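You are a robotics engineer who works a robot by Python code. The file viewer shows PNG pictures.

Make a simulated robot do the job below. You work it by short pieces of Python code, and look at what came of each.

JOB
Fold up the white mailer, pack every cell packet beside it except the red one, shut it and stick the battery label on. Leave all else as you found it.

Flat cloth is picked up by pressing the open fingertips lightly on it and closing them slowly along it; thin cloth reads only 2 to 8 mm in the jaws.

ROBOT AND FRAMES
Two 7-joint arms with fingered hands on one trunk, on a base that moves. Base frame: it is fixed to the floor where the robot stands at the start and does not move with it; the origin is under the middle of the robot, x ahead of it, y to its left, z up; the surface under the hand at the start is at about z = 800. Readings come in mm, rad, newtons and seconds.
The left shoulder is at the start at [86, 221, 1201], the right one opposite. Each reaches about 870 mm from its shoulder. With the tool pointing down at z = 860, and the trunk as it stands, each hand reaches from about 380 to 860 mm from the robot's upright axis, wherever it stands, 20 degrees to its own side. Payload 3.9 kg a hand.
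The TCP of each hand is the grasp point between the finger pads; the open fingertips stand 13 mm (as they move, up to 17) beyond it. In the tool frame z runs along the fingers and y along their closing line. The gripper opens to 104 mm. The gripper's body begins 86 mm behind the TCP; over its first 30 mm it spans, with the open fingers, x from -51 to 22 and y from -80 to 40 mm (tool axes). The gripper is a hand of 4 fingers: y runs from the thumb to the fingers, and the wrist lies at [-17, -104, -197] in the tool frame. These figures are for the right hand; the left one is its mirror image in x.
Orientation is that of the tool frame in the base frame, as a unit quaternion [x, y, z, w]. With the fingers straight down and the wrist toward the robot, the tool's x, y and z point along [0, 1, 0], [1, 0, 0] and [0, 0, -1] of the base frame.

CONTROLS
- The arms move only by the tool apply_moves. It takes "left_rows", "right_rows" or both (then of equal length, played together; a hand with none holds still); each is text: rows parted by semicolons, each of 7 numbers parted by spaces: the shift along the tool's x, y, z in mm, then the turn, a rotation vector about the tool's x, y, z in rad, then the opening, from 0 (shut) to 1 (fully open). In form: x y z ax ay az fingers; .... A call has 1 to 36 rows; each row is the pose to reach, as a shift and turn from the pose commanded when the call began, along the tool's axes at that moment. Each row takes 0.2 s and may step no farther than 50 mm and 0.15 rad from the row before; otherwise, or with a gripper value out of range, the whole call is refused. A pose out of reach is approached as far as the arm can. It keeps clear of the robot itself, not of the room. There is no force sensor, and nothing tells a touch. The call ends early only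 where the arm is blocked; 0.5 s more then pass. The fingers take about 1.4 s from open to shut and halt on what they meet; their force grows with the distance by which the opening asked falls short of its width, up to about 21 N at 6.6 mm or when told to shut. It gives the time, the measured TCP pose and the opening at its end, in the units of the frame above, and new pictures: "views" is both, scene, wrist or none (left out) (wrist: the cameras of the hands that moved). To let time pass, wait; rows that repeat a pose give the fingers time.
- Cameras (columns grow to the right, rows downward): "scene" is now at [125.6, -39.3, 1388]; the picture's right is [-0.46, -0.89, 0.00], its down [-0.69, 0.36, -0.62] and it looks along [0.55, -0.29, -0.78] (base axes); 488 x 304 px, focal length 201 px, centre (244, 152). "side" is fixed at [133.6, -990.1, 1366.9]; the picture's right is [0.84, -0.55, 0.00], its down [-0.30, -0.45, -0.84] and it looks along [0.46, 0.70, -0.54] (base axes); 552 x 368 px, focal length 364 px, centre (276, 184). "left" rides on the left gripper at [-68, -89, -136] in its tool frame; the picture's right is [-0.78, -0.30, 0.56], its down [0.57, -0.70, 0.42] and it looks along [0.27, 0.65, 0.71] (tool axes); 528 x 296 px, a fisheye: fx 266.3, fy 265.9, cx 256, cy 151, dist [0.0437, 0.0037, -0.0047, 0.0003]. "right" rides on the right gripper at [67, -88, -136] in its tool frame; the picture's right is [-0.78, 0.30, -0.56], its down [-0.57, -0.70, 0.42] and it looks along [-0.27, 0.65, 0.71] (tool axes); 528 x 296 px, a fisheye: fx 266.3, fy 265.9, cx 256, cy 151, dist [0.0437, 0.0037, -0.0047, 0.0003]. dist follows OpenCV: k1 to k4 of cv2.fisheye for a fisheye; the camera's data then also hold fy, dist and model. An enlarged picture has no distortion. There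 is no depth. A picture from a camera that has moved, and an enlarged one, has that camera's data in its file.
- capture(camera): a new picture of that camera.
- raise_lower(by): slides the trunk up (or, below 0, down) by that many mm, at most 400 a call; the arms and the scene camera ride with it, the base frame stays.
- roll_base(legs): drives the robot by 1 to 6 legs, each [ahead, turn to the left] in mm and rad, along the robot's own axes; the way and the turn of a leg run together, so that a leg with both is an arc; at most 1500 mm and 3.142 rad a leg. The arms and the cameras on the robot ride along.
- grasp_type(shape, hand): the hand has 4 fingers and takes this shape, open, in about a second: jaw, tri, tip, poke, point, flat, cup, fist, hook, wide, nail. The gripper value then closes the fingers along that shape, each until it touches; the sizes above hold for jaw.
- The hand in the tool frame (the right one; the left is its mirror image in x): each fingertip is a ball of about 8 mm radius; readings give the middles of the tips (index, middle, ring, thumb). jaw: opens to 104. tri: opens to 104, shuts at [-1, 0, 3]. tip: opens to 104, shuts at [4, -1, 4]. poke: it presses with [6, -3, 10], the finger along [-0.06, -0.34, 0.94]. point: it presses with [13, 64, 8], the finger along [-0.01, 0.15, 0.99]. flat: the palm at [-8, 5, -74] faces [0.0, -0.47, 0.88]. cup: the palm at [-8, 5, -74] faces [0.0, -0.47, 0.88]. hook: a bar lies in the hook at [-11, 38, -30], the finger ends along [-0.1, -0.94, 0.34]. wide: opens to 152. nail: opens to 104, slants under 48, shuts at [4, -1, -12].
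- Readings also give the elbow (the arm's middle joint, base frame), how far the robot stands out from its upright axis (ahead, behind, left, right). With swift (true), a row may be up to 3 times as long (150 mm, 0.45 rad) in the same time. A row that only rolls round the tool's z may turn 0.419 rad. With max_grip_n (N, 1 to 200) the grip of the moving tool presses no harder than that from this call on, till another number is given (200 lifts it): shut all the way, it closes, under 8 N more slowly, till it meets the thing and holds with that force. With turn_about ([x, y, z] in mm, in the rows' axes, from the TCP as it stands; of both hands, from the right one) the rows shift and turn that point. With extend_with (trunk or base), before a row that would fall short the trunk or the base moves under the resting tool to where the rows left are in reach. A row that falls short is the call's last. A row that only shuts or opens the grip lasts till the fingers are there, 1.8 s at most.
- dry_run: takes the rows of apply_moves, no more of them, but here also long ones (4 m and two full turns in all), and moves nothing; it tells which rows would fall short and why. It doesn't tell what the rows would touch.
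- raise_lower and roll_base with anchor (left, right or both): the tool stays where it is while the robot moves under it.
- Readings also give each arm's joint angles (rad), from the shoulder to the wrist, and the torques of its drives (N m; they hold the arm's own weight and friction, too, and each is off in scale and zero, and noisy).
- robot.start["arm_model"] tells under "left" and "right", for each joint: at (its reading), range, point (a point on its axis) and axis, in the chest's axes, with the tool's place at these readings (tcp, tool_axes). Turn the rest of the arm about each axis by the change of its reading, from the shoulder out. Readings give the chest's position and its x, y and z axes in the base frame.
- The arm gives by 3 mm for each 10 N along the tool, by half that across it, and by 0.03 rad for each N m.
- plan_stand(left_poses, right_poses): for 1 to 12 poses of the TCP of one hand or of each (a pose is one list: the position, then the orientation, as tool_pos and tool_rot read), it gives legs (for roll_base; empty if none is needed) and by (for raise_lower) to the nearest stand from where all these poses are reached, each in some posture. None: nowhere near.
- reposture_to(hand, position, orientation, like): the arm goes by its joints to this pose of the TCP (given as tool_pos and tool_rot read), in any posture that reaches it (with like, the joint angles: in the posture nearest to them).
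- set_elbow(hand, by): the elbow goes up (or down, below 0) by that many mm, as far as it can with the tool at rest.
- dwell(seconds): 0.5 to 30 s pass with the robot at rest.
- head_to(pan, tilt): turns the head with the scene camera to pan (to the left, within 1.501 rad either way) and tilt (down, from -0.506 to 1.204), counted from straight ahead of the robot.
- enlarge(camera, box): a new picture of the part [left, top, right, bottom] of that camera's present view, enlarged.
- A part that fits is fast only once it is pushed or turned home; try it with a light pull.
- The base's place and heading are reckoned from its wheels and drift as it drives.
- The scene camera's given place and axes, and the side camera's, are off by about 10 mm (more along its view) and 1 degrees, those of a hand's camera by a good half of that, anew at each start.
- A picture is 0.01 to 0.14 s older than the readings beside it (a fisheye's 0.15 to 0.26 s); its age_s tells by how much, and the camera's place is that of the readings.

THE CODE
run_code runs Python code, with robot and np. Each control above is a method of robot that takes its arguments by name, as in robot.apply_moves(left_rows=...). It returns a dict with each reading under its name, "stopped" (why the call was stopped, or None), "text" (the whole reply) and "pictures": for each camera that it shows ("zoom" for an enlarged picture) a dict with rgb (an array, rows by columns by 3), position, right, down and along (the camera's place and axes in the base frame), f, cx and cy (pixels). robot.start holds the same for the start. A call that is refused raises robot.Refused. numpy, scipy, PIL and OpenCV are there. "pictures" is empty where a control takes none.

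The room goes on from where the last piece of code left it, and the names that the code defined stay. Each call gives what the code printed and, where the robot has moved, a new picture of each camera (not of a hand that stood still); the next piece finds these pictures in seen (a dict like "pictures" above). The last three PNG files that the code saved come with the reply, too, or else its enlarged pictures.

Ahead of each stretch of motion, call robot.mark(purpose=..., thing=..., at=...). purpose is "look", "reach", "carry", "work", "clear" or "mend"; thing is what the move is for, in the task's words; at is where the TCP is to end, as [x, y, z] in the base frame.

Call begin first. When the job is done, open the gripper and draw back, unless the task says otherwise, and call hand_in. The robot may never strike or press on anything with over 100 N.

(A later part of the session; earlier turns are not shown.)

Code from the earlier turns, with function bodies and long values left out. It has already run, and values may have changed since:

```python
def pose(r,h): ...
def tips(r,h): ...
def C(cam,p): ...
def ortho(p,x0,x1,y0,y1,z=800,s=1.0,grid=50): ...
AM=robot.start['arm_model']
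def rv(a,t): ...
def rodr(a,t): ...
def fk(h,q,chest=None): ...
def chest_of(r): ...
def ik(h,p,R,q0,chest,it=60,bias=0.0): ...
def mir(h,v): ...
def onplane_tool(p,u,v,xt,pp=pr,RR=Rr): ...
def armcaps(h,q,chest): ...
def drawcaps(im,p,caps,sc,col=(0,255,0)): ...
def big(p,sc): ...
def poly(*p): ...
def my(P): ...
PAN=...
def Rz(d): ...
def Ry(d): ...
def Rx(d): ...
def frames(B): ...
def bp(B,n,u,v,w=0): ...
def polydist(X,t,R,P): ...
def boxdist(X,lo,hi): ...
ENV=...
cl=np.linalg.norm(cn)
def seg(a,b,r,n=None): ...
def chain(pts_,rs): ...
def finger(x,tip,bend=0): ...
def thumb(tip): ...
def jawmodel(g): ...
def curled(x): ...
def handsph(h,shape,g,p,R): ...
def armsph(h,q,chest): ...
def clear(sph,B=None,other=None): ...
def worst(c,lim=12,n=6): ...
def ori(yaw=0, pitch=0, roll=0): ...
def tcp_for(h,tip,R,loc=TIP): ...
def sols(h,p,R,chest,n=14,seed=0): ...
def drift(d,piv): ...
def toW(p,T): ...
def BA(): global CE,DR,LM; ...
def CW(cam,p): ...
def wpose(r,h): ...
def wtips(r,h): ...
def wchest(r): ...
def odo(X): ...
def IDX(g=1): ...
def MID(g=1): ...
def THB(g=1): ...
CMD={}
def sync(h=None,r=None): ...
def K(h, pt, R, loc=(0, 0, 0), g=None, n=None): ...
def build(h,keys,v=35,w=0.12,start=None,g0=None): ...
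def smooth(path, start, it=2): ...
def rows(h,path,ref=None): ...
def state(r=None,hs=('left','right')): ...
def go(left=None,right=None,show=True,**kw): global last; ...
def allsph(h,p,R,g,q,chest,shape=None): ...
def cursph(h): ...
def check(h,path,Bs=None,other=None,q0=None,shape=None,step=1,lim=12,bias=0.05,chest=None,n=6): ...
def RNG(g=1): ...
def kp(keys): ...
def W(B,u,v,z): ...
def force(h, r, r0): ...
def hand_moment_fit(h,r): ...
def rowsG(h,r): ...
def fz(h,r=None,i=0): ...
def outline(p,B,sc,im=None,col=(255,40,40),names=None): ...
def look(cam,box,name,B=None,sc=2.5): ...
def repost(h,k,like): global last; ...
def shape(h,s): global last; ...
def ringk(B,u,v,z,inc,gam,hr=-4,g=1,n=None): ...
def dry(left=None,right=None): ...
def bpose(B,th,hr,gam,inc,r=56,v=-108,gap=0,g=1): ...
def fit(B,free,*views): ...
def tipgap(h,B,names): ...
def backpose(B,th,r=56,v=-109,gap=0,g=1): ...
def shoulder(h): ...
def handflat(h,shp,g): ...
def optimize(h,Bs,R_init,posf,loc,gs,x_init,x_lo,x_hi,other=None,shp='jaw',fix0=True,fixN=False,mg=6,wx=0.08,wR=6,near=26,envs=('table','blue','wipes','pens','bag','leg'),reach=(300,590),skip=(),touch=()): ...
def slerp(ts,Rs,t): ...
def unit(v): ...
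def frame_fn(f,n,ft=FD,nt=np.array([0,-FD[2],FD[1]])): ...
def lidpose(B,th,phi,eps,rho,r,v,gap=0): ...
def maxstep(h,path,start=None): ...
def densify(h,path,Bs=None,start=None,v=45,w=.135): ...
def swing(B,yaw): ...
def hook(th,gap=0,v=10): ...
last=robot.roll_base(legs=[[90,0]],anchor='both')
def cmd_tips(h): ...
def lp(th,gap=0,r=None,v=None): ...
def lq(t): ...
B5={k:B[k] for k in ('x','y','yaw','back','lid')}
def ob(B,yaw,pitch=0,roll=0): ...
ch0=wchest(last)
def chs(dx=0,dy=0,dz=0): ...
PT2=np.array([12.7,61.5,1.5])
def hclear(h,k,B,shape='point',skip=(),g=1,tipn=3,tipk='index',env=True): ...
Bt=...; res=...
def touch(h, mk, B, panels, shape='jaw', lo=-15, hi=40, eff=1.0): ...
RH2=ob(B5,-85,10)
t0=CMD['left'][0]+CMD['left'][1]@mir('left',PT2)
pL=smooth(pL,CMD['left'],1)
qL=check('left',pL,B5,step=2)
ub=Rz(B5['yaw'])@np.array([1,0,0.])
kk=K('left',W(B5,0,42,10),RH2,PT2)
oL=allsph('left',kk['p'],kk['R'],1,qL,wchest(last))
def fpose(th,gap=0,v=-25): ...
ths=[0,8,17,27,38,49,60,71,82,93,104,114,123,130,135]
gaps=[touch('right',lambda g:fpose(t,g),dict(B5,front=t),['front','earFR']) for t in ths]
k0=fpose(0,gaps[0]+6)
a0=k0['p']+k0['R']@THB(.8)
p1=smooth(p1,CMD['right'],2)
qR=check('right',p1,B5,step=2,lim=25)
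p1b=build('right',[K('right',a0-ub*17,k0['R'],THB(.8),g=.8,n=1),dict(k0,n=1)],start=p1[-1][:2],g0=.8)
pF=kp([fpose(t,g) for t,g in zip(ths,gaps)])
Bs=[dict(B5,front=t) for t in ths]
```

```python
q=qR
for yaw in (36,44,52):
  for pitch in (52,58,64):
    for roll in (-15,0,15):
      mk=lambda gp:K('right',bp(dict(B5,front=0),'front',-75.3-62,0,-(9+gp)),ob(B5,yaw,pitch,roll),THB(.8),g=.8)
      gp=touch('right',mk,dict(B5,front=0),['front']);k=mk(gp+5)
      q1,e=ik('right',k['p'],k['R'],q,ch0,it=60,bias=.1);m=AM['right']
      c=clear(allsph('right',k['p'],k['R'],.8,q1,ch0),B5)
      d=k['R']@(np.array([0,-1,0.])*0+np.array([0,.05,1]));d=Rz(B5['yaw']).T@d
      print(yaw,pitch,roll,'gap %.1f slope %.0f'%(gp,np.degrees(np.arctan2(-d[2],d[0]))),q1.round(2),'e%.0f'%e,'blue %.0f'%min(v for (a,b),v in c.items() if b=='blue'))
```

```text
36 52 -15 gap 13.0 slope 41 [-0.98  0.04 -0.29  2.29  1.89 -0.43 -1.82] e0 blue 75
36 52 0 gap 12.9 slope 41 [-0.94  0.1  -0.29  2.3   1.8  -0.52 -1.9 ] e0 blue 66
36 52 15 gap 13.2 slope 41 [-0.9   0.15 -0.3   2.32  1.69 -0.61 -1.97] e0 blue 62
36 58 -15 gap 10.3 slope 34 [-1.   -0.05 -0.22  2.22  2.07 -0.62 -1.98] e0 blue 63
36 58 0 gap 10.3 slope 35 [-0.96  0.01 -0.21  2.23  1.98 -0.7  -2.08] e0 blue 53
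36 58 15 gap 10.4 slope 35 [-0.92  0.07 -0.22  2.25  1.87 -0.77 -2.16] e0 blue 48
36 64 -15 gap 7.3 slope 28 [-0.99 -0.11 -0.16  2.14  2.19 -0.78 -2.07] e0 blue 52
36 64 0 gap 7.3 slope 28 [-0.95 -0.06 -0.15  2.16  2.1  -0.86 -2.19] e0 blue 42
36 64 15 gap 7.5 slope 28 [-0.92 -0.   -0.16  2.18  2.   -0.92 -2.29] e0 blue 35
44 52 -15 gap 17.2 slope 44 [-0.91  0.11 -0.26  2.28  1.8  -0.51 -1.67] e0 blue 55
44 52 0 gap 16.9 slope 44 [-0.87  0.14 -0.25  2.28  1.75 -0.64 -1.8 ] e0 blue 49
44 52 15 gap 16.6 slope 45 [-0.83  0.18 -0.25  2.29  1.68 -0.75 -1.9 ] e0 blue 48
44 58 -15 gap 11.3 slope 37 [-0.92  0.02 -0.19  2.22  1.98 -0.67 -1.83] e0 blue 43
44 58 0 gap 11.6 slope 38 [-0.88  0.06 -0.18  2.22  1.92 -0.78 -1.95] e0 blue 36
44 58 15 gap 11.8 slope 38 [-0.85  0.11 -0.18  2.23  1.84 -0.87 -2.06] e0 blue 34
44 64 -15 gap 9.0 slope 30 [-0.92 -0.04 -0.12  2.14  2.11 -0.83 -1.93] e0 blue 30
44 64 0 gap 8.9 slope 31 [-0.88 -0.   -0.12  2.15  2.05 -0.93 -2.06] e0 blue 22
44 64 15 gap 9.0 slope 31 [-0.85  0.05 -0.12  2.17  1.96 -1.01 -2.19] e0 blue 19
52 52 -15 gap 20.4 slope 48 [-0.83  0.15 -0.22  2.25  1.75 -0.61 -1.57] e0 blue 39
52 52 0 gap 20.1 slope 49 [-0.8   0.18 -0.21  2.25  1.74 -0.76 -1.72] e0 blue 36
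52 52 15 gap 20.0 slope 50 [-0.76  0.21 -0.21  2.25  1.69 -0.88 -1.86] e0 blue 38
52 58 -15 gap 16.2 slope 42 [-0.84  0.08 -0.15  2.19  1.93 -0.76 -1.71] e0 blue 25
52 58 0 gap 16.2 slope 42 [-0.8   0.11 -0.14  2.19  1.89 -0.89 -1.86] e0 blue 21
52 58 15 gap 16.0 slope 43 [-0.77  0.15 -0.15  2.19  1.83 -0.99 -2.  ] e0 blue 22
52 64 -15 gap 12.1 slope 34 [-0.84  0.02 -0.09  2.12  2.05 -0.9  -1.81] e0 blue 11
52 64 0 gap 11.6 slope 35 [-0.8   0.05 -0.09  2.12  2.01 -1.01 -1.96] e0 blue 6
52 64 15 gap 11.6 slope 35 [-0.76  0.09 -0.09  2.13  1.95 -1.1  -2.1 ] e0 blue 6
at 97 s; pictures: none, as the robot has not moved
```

```python
def fpose(th,gap=0):
    I=lambda a:float(np.interp(th,[0,30,60,100,140],a))
    g=I([.8,.8,.75,.62,.55])
    return K('right',bp(dict(B5,front=th),'front',-75.3-I([61,60,58,57,56]),I([-8,-10,-14,-18,-22]),-(9+gap)),ob(B5,I([40,46,56,68,74]),I([62,62,58,52,46])),THB(g),g=g,n=1)
gaps=[touch('right',lambda g:fpose(t,g),dict(B5,front=t),['front','earFR']) for t in ths];print(np.round(gaps,1))
k0=fpose(0,gaps[0]+6)
a0=k0['p']+k0['R']@THB(.8)
p1=build('right',[K('right',W(B5,-85,-255,58),ob(B5,72,38),THB(.9),g=.9),K('right',W(B5,-175,-90,45),ob(B5,50,56),THB(.8),g=.8),K('right',a0-ub*32+[0,0,6],k0['R'],THB(.8),g=.8)],v=40)
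p1=smooth(p1,CMD['right'],2)
print('right');qR=check('right',p1,B5,step=1,lim=25)
p1b=build('right',[K('right',a0-ub*17,k0['R'],THB(.8),g=.8,n=1),dict(k0,n=1)],start=p1[-1][:2],g0=.8)
pF=kp([fpose(t,g) for t,g in zip(ths,gaps)]);Bs=[dict(B5,front=t) for t in ths]
check('right',p1b,B5,oL,q0=qR,lim=30)
check('right',pF,Bs,oL,q0=qR,step=2,lim=30)
print(maxstep('right',p1+p1b+pF),maxstep('left',pL),len(p1),len(pL))
okk=dry(right=p1+p1b+pF) and dry(left=pL,right=p1)
cl=min(min(clear(handsph('right','jaw',g,p,R),B5).values()) for p,R,g in p1);print(cl)
if okk and cl>10:
    robot.mark(purpose='reach',thing='front wall of the white mailer',at=odo(p1[-1][0]))
    go(left=pL,right=p1)
    pa=look('scene',[130,30,370,280],'a.png',B5,3.5);pb=look('side',[100,110,400,368],'b.png',B5,3)
```

```text
[ 9.8  7.4  4.6  2.  -0.1  0.2  0.2  0.2  0.3  0.3  0.3  0.4  0.4  0.4  0.4]
right
0 [ 439. -792.  897.] [ 0.3  0.7  0.2  1.4  1.7 -1.7 -1.3]  
1 [ 405. -781.  896.] [ 0.1  0.8  0.3  1.6  1.8 -1.6 -1.3]  index/dustR:17
2 [ 370. -769.  895.] [-0.   0.7  0.3  1.7  1.9 -1.5 -1.2]  mid/dustR:14 index/dustR:22
3 [ 335. -758.  894.] [-0.2  0.7  0.4  1.9  1.9 -1.5 -1.2]  ring/dustR:19
4 [ 302. -746.  893.] [-0.3  0.6  0.4  2.   2.  -1.4 -1.2]  
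5 [ 274. -729.  892.] [-0.5  0.6  0.5  2.1  2.  -1.4 -1.3]  
6 [ 253. -704.  892.] [-0.6  0.4  0.5  2.2  2.  -1.3 -1.3]  
7 [ 239. -675.  890.] [-0.7  0.3  0.4  2.3  1.9 -1.3 -1.3]  
8 [ 225. -644.  889.] [-0.8  0.2  0.4  2.4  1.9 -1.2 -1.4]  
9 [ 212. -614.  887.] [-0.9  0.1  0.3  2.4  1.9 -1.2 -1.5]  
10 [ 203. -585.  880.] [-1.   0.   0.1  2.4  1.9 -1.1 -1.7]  
11 [ 202. -558.  866.] [-1.   0.   0.   2.4  1.9 -1.  -1.8]  thumb/front:23
12 [ 206. -533.  847.] [-1.   0.  -0.1  2.3  2.  -1.  -2. ]  thumb/front:14
13 [ 211. -508.  827.] [-1.  -0.  -0.1  2.2  2.1 -0.9 -2.1]  thumb/front:19
0 [ 226. -510.  821.] [-1.   0.  -0.1  2.2  2.1 -0.9 -2.1]  thumb/front:15 wrist/blue:30
1 [ 243. -512.  821.] [-0.9  0.  -0.1  2.2  2.1 -0.8 -2.1]  thumb/front:3 wrist/blue:28
0 [ 243. -512.  827.] [-0.9  0.  -0.1  2.2  2.  -0.8 -2.1]  thumb/front:-1
2 [ 241. -512.  850.] [-0.9  0.1 -0.1  2.3  2.  -0.8 -2. ]  thumb/front:-1
4 [ 249. -513.  874.] [-0.9  0.2 -0.1  2.4  2.  -0.8 -1.8]  thumb/front:-1
6 [ 263. -514.  888.] [-0.7  0.3 -0.1  2.4  1.9 -0.7 -1.6]  thumb/front:-1
8 [ 280. -517.  893.] [-0.6  0.4 -0.1  2.4  1.8 -0.8 -1.4]  thumb/front:-1
10 [ 299. -520.  891.] [-0.5  0.5 -0.1  2.3  1.8 -0.8 -1.3]  thumb/front:-1
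12 [ 316. -523.  884.] [-0.4  0.5 -0.1  2.2  1.8 -0.9 -1.2]  thumb/front:-1
14 [ 326. -525.  876.] [-0.3  0.5 -0.1  2.2  1.7 -0.9 -1.2]  thumb/front:-1
(36.5, 0.099) (29.4, 0.119) 14 12
dry: every row is in reach
Traceback (most recent call last):
  File "code69", line 16, in <module>
    okk=dry(right=p1+p1b+pF) and dry(left=pL,right=p1)
                                 ~~~^^^^^^^^^^^^^^^^^^
  File "code33", line 10, in dry
    t=robot.dry_run(**kw)['text'];print('dry:',t.split('\n')[0] if 'every row is in reach' in t else t);return 'every row is in reach' in t
      ~~~~~~~~~~~~~^^^^^^
Refused: give rows for one hand, or as many for the one as for the other
at 97 s; pictures: scene, side
```

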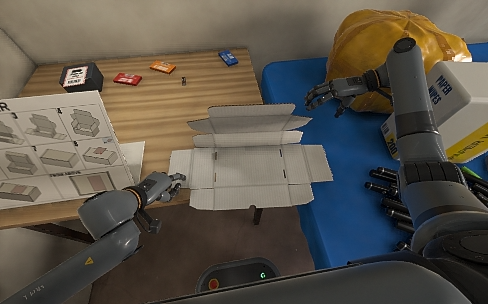

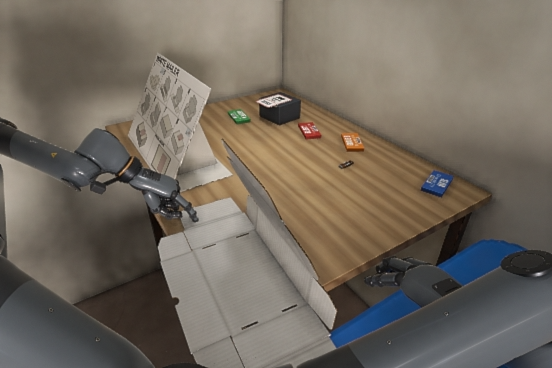

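```python
def dry(left=None,right=None):
    kw={};P={h:list(p) for h,p in (('left',left),('right',right)) if p}
    n=max(len(p) for p in P.values())
    for h,p in P.items():
        p=p+[p[-1]]*(n-len(p));st=int(np.ceil(n/36));kw[h+'_rows']=rows(h,p[::-1][::st][::-1])
    t=robot.dry_run(**kw)['text'];ok='every row is in reach' in t.split('\n')[0] and 'short' not in t
    print('dry:',t.split('\n')[0] if ok else t);return ok
okk=dry(left=pL,right=p1)
cl=min(min(clear(handsph('right','jaw',g,p,R),B5).values()) for p,R,g in p1);print(cl)
if okk and cl>10:
    robot.mark(purpose='reach',thing='front wall of the white mailer',at=odo(p1[-1][0]))
    go(left=pL,right=p1)
    pa=look('scene',[130,30,370,280],'a.png',B5,3.5);pb=look('side',[100,110,400,368],'b.png',B5,3)
```

```text
dry: every row is in reach
14.248625451351192
left tcp [ 381.8 -432.1  822.4] err [ 2.6 -3.4  5.6] rot err [-0.2 -0.8 -0.4] w 0.0 q [ 0.72  0.87 -1.03  1.92  1.55 -0.82 -0.72] el [185.0, -29.5, 1062.9] 
   tips [[367.2, -493.6, 833.2], [392.2, -415.7, 876.4], [412.2, -411.9, 881.2], [362.6, -456.4, 853.7]] loc [[-12.6, 62.8, 0.1], [10.7, -6.9, -56.0], [30.6, -10.5, -61.2], [-18.0, 30.0, -26.7]] tau [13.47, 2.34, 8.05, 5.31, -0.22, 0.67, 0.26]
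right tcp [ 211.9 -507.9  828.1] err [1.  0.2 1.1] rot err [-0.1  0.2  0.2] w 83.2 q [-0.98  0.15 -0.18  2.21  2.24 -0.79 -2.23] el [-259.8, -653.4, 1015.4] 
   tips [[228.2, -483.8, 869.0], [240.7, -502.3, 869.1], [250.1, -523.4, 871.0], [195.0, -519.2, 782.8]] loc [[11.0, 48.8, 4.5], [-11.4, 48.9, 4.5], [-34.1, 48.7, 0.1], [0.1, -49.5, 3.5]] tau [-4.31, 0.46, -0.1, 8.81, 1.23, -0.69, 0.07]
chest z 1193.0 clock 101.1 stopped None
at 101 s; pictures: scene, right, left, side, a.png, b.png
```

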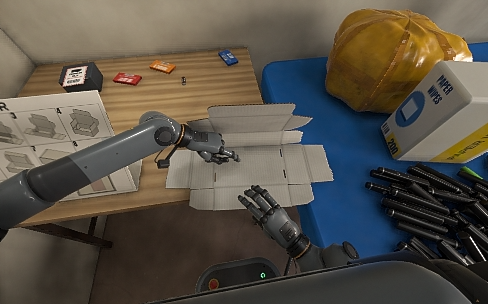

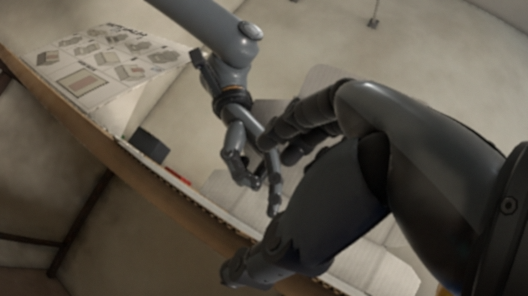

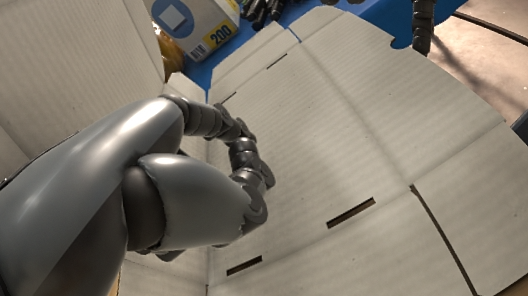

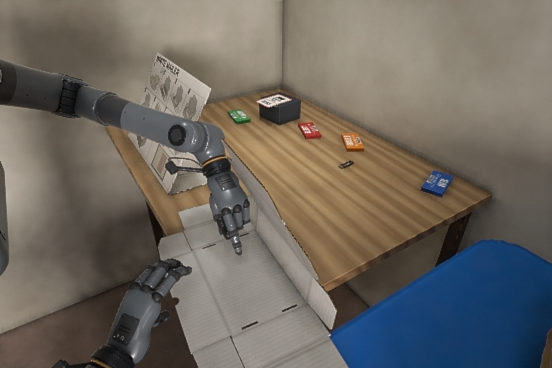

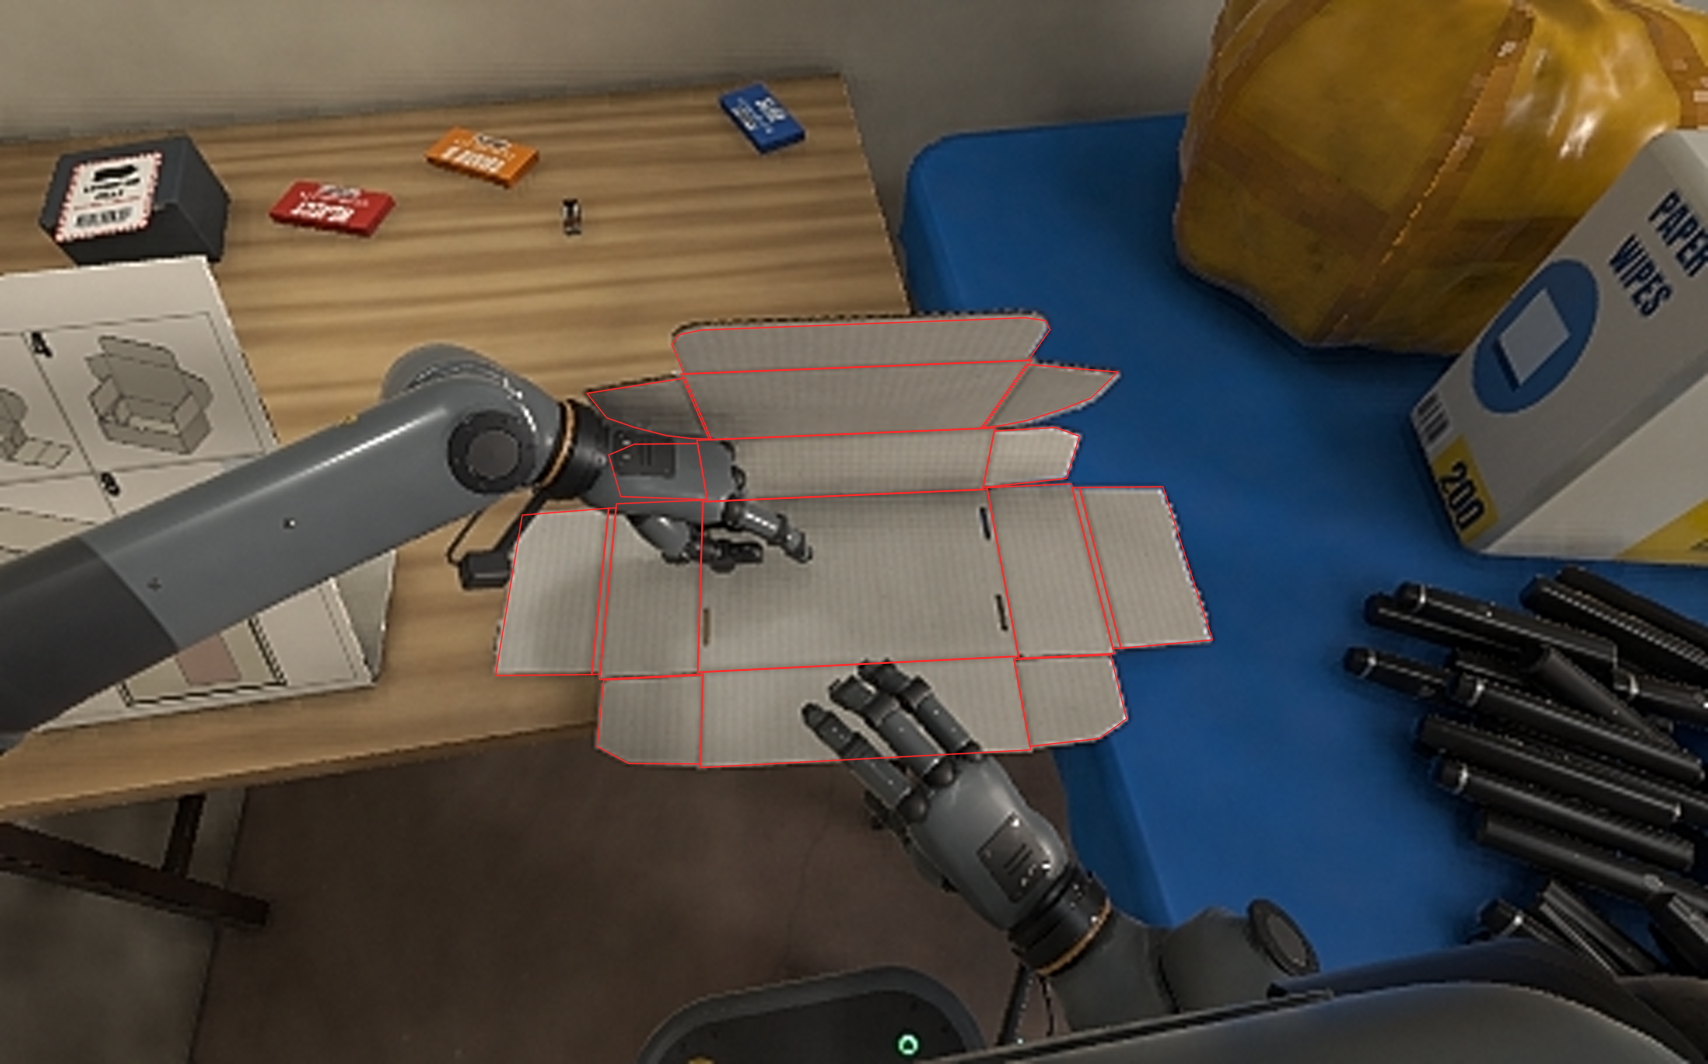

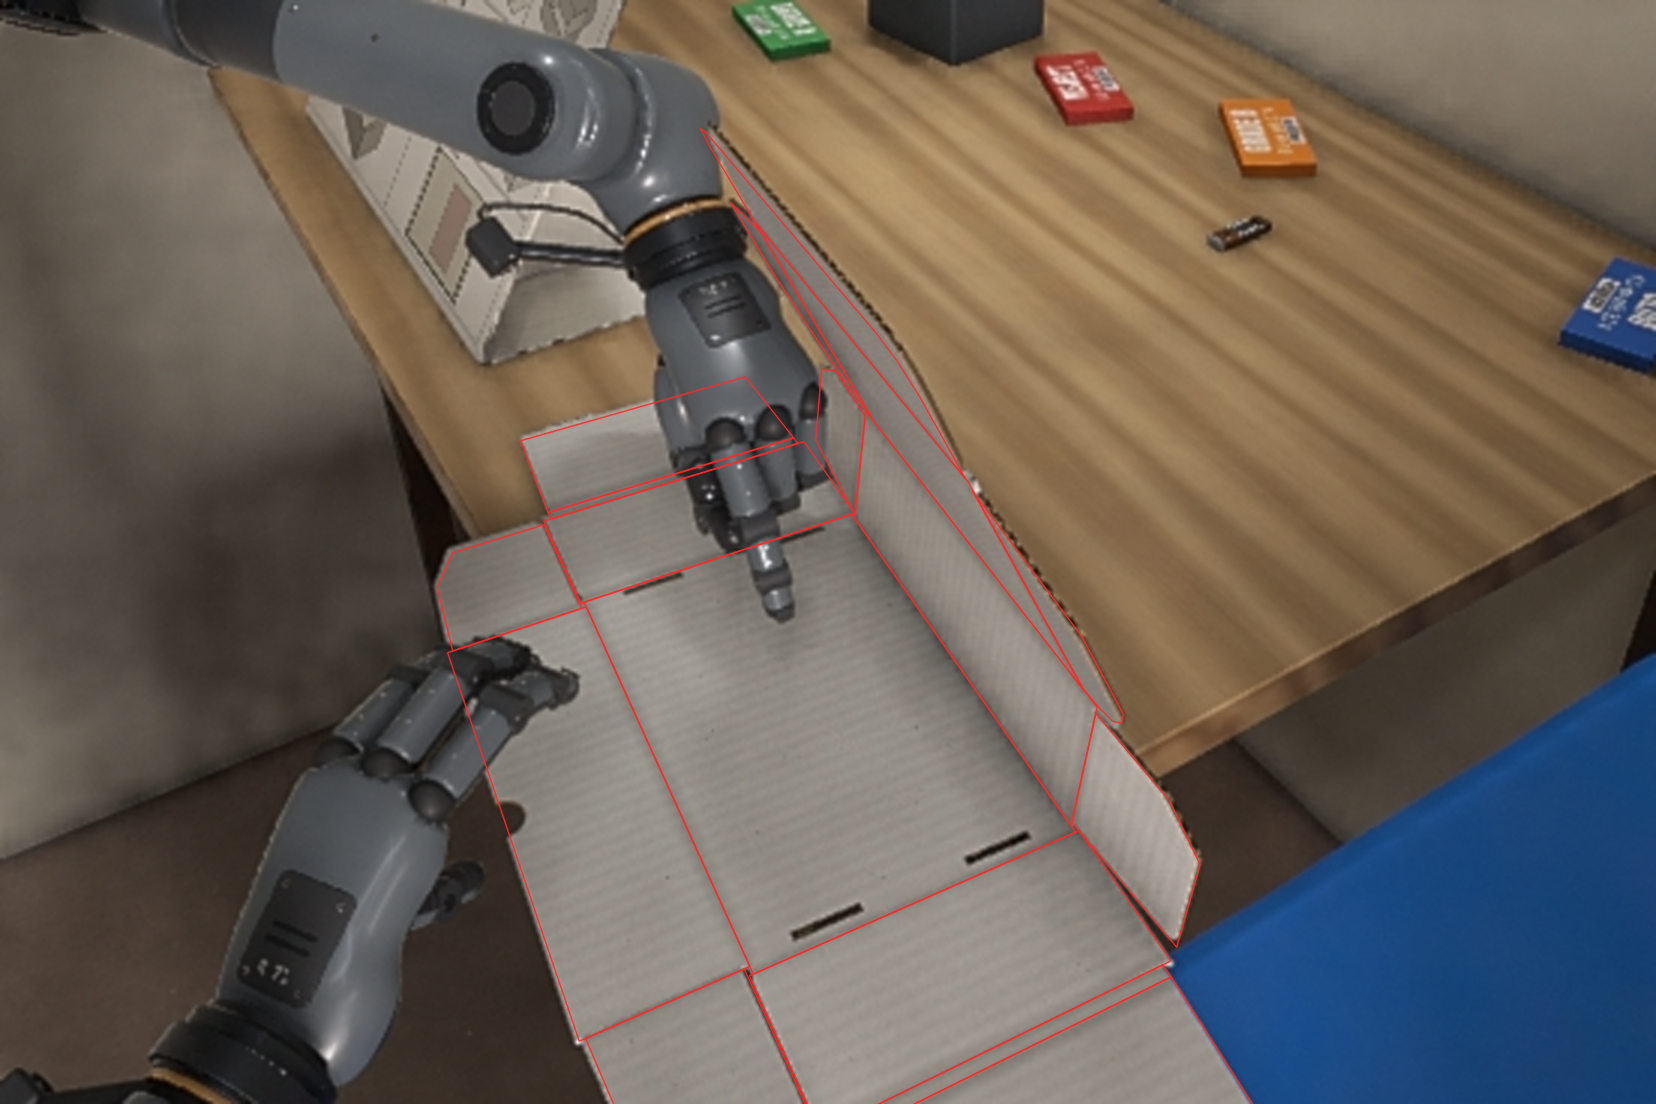

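```python
sync('left');PT2=np.array([12.6,62.8,0.1])
HOLD=W(B5,1,40,0)
pD=build('left',[K('left',HOLD+[0,0,14],RH2,PT2,n=1),K('left',HOLD+[0,0,5],RH2,PT2,n=1),K('left',HOLD+[0,0,-2.5],RH2,PT2,n=1)])
pr=[p1b[0],p1b[1]]
pr=[(CMD['right'][0]*.5+p1b[0][0]*.5,p1b[0][1],.8)]+pr+pF[:7]
print(maxstep('right',pr),maxstep('left',pD))
robot.mark(purpose='work',thing='front wall of the white mailer',at=odo(pF[-1][0]))
go(left=pD,right=pr)
print(fz('left'))
pa=look('scene',[130,30,370,280],'a.png',dict(B5,front=60),3.5);pb=look('side',[100,110,400,368],'b.png',dict(B5,front=60),3)
```

```text
(17.0, 0.069) (19.4, 0.016)
left tcp [ 378.9 -431.7  793.7] err [-1.  -1.9  7. ] rot err [-1.9 -0.1  0.3] w 0.0 q [ 0.67  0.83 -1.04  1.85  1.57 -0.78 -0.81] el [182.3, -32.9, 1049.6] 
   tips [[364.5, -494.4, 808.0], [389.7, -413.5, 847.1], [409.7, -409.3, 851.5], [360.4, -455.2, 826.0]] loc [[-13.2, 64.6, -1.0], [10.7, -6.9, -56.0], [30.6, -10.5, -61.2], [-18.0, 30.0, -26.7]] tau [8.85, 3.13, 2.07, 2.89, -0.83, -1.38, -0.04]
right tcp [ 261.3 -510.6  889.9] err [-1.5  3.8  2.3] rot err [0.3 0.2 0.2] w 76.1 q [-0.67  0.63 -0.17  2.37  2.22 -0.53 -1.77] el [-182.4, -801.6, 1002.7] 
   tips [[270.7, -482.8, 927.4], [287.5, -497.0, 925.9], [303.2, -513.4, 930.6], [244.1, -525.4, 848.3]] loc [[10.9, 46.2, 3.4], [-11.1, 45.0, 4.1], [-33.7, 47.8, -0.5], [3.4, -47.2, 3.0]] tau [0.37, 3.1, 4.39, 8.54, 0.35, 0.71, -0.19]
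chest z 1194.3 clock 103.7 stopped None
resid [0.65 1.73 0.29] Jz [0.08 0.13 0.02] Fz 12.0
at 104 s; pictures: scene, right, left, side, a.png, b.png
```

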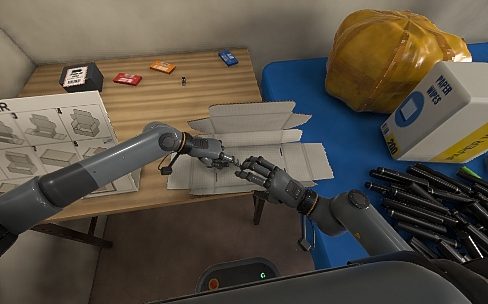

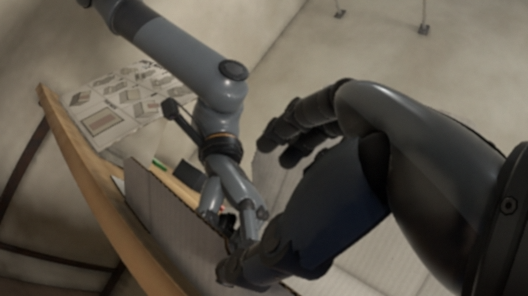

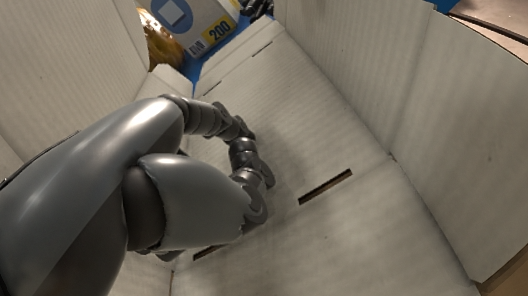

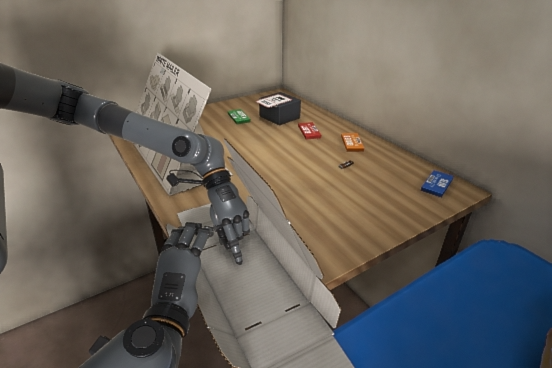

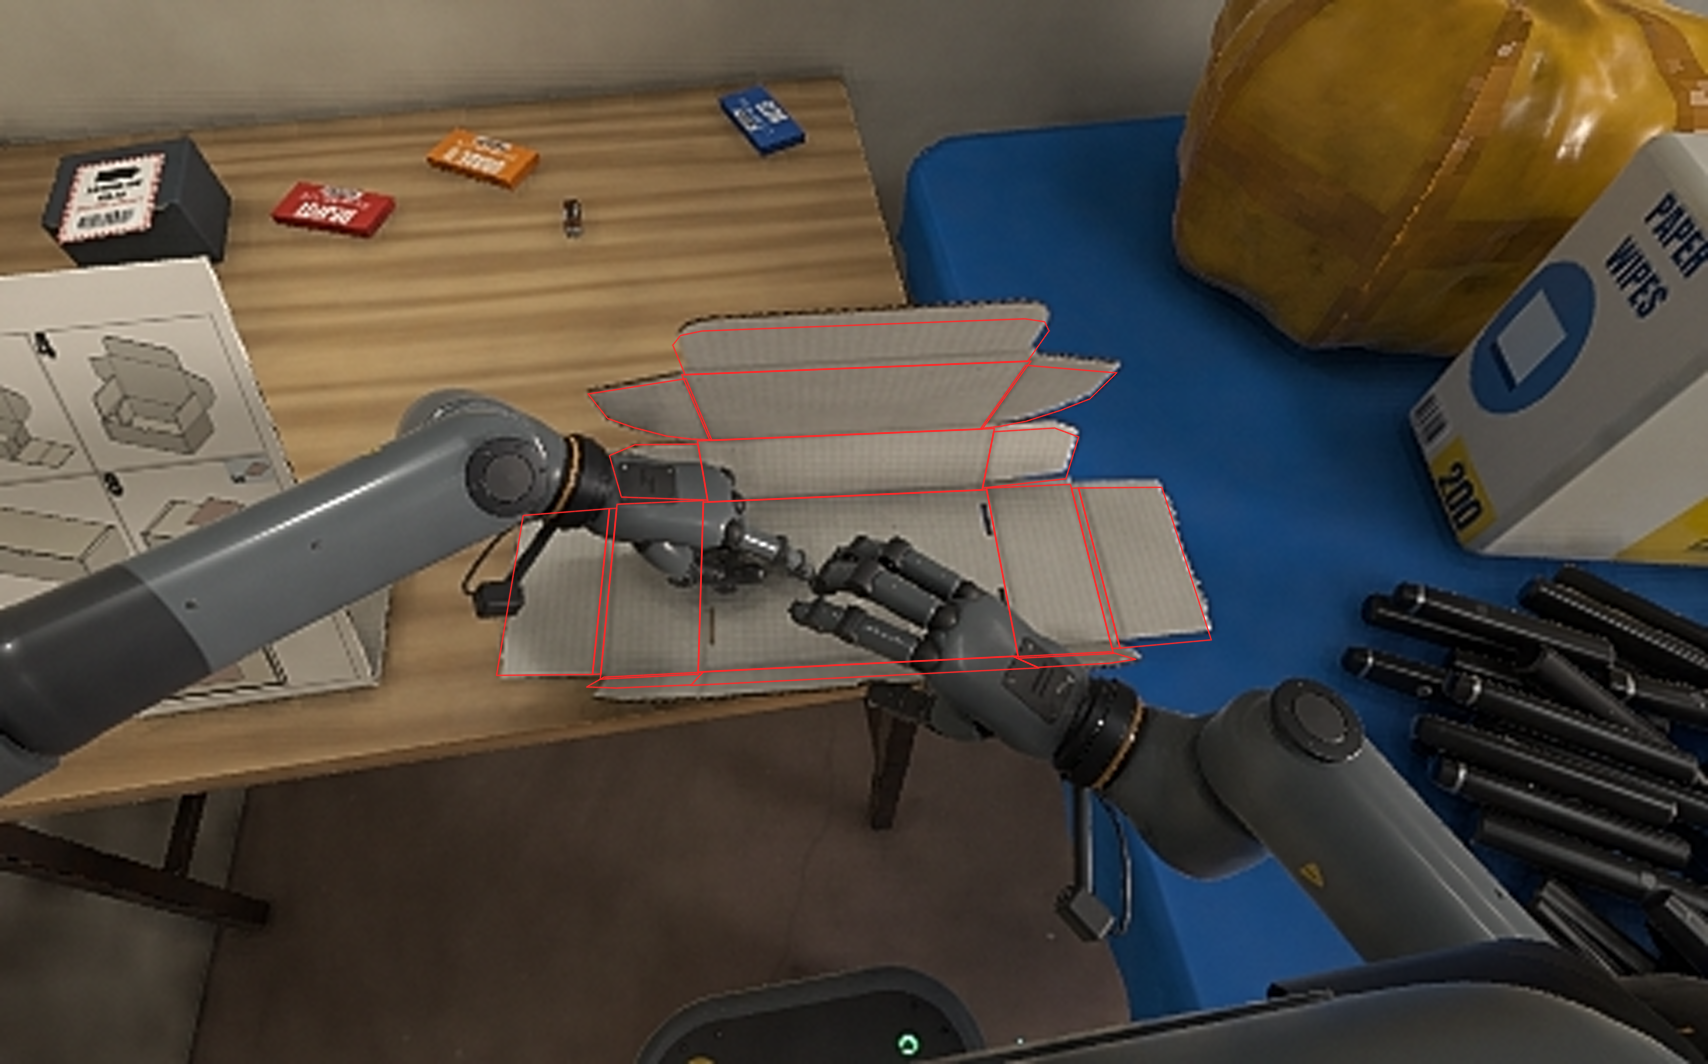

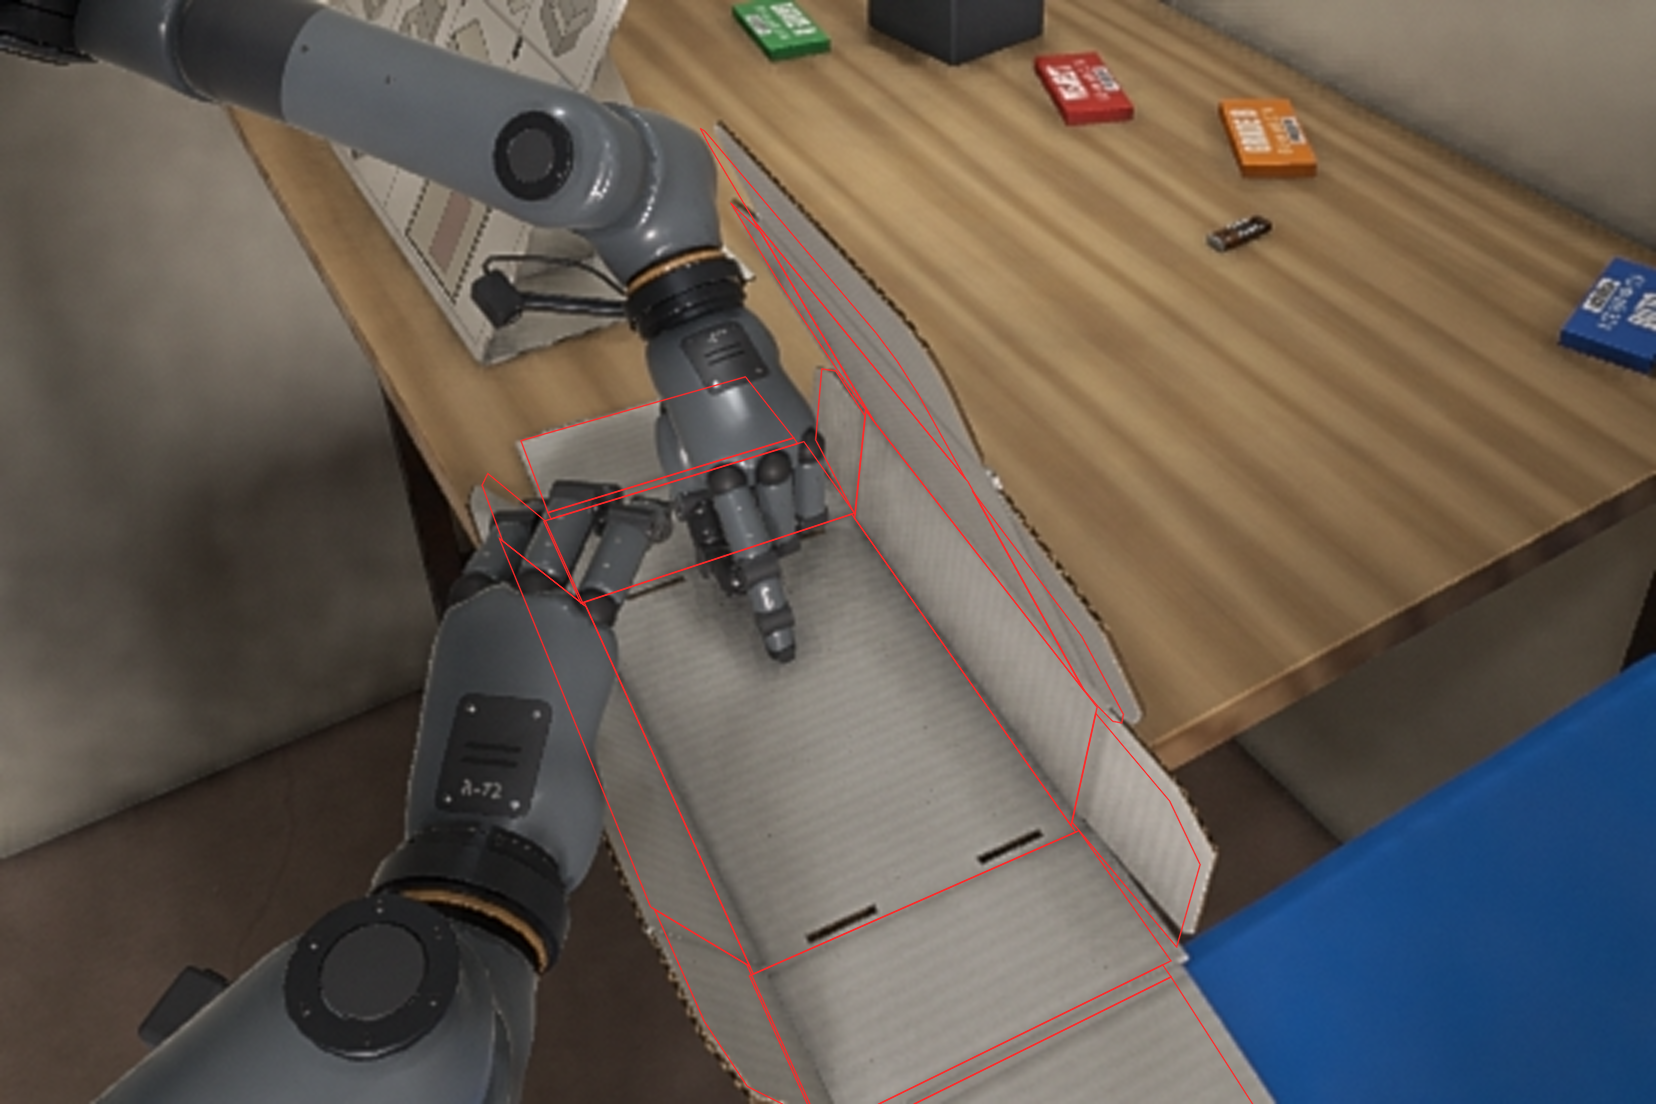

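```python
B6=dict(B5,x=362.5,y=-531.5,yaw=-5.6,back=81,lid=29)
def fpose2(th,gap=-2):
    I=lambda a:float(np.interp(th,[60,80,100,140],a))
    g=I([.75,.68,.62,.55])
    return K('right',bp(dict(B6,front=th),'front',-75.3-I([57,54,54,54]),I([-18,-30,-32,-34]),-(8.5+gap)),ob(B5,I([56,62,68,74]),I([58,55,52,46])),THB(g),g=g,n=1)
th2=[69,80,91,102,113,122,129,134]
pF2=kp([fpose2(t) for t in th2]);oL=cursph('left')
check('right',pF2,[dict(B6,front=t) for t in th2],oL,lim=25,step=2)
print(maxstep('right',pF2))
if dry(right=pF2):
    go(right=pF2)
    print(fz('left'),fz('right',i=3))
    Bt=dict(B6,front=134)
    pa=look('scene',[130,60,370,250],'a.png',Bt,3.5);pb=look('side',[130,130,400,368],'b.png',Bt,3)
```

```text
0 [ 274. -526.  890.] [-0.6  0.6 -0.1  2.3  2.2 -0.6 -1.7]  thumb/front:-4
2 [ 291. -534.  890.] [-0.5  0.7 -0.1  2.3  2.  -0.7 -1.5]  thumb/front:-4
4 [ 310. -537.  885.] [-0.4  0.7 -0.1  2.2  2.  -0.8 -1.3]  thumb/front:-4
6 [ 323. -538.  876.] [-0.3  0.6 -0.1  2.2  1.9 -0.9 -1.3]  thumb/front:-4
7 [ 327. -539.  873.] [-0.3  0.6 -0.1  2.2  1.9 -0.9 -1.3]  thumb/front:-4
(16.2, 0.064)
dry: every row is in reach
right tcp [ 324.3 -535.1  876.6] err [-2.2  3.4  3.5] rot err [0.2 0.2 0.2] w 54.7 q [-0.23  0.9  -0.23  2.16  2.16 -0.66 -1.41] el [-57.4, -877.0, 1012.7] 
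   tips [[326.9, -504.9, 901.2], [345.1, -512.8, 900.2], [364.6, -525.0, 904.3], [314.3, -553.5, 849.8]] loc [[9.5, 37.6, 4.4], [-10.3, 36.8, 4.9], [-33.0, 37.5, -0.6], [1.9, -33.8, 3.0]] tau [4.11, 6.21, 6.31, 5.1, -0.24, 0.75, -0.18]
chest z 1194.4 clock 106.1 stopped None
resid [0.81 2.61 0.35] Jz [0.07 0.13 0.02] Fz 17.9 resid [ 0.93 -0.63  0.52] Jz [0.12 0.03 0.02] Fz 6.5
at 107 s; pictures: scene, right, side, a.png, b.png
```

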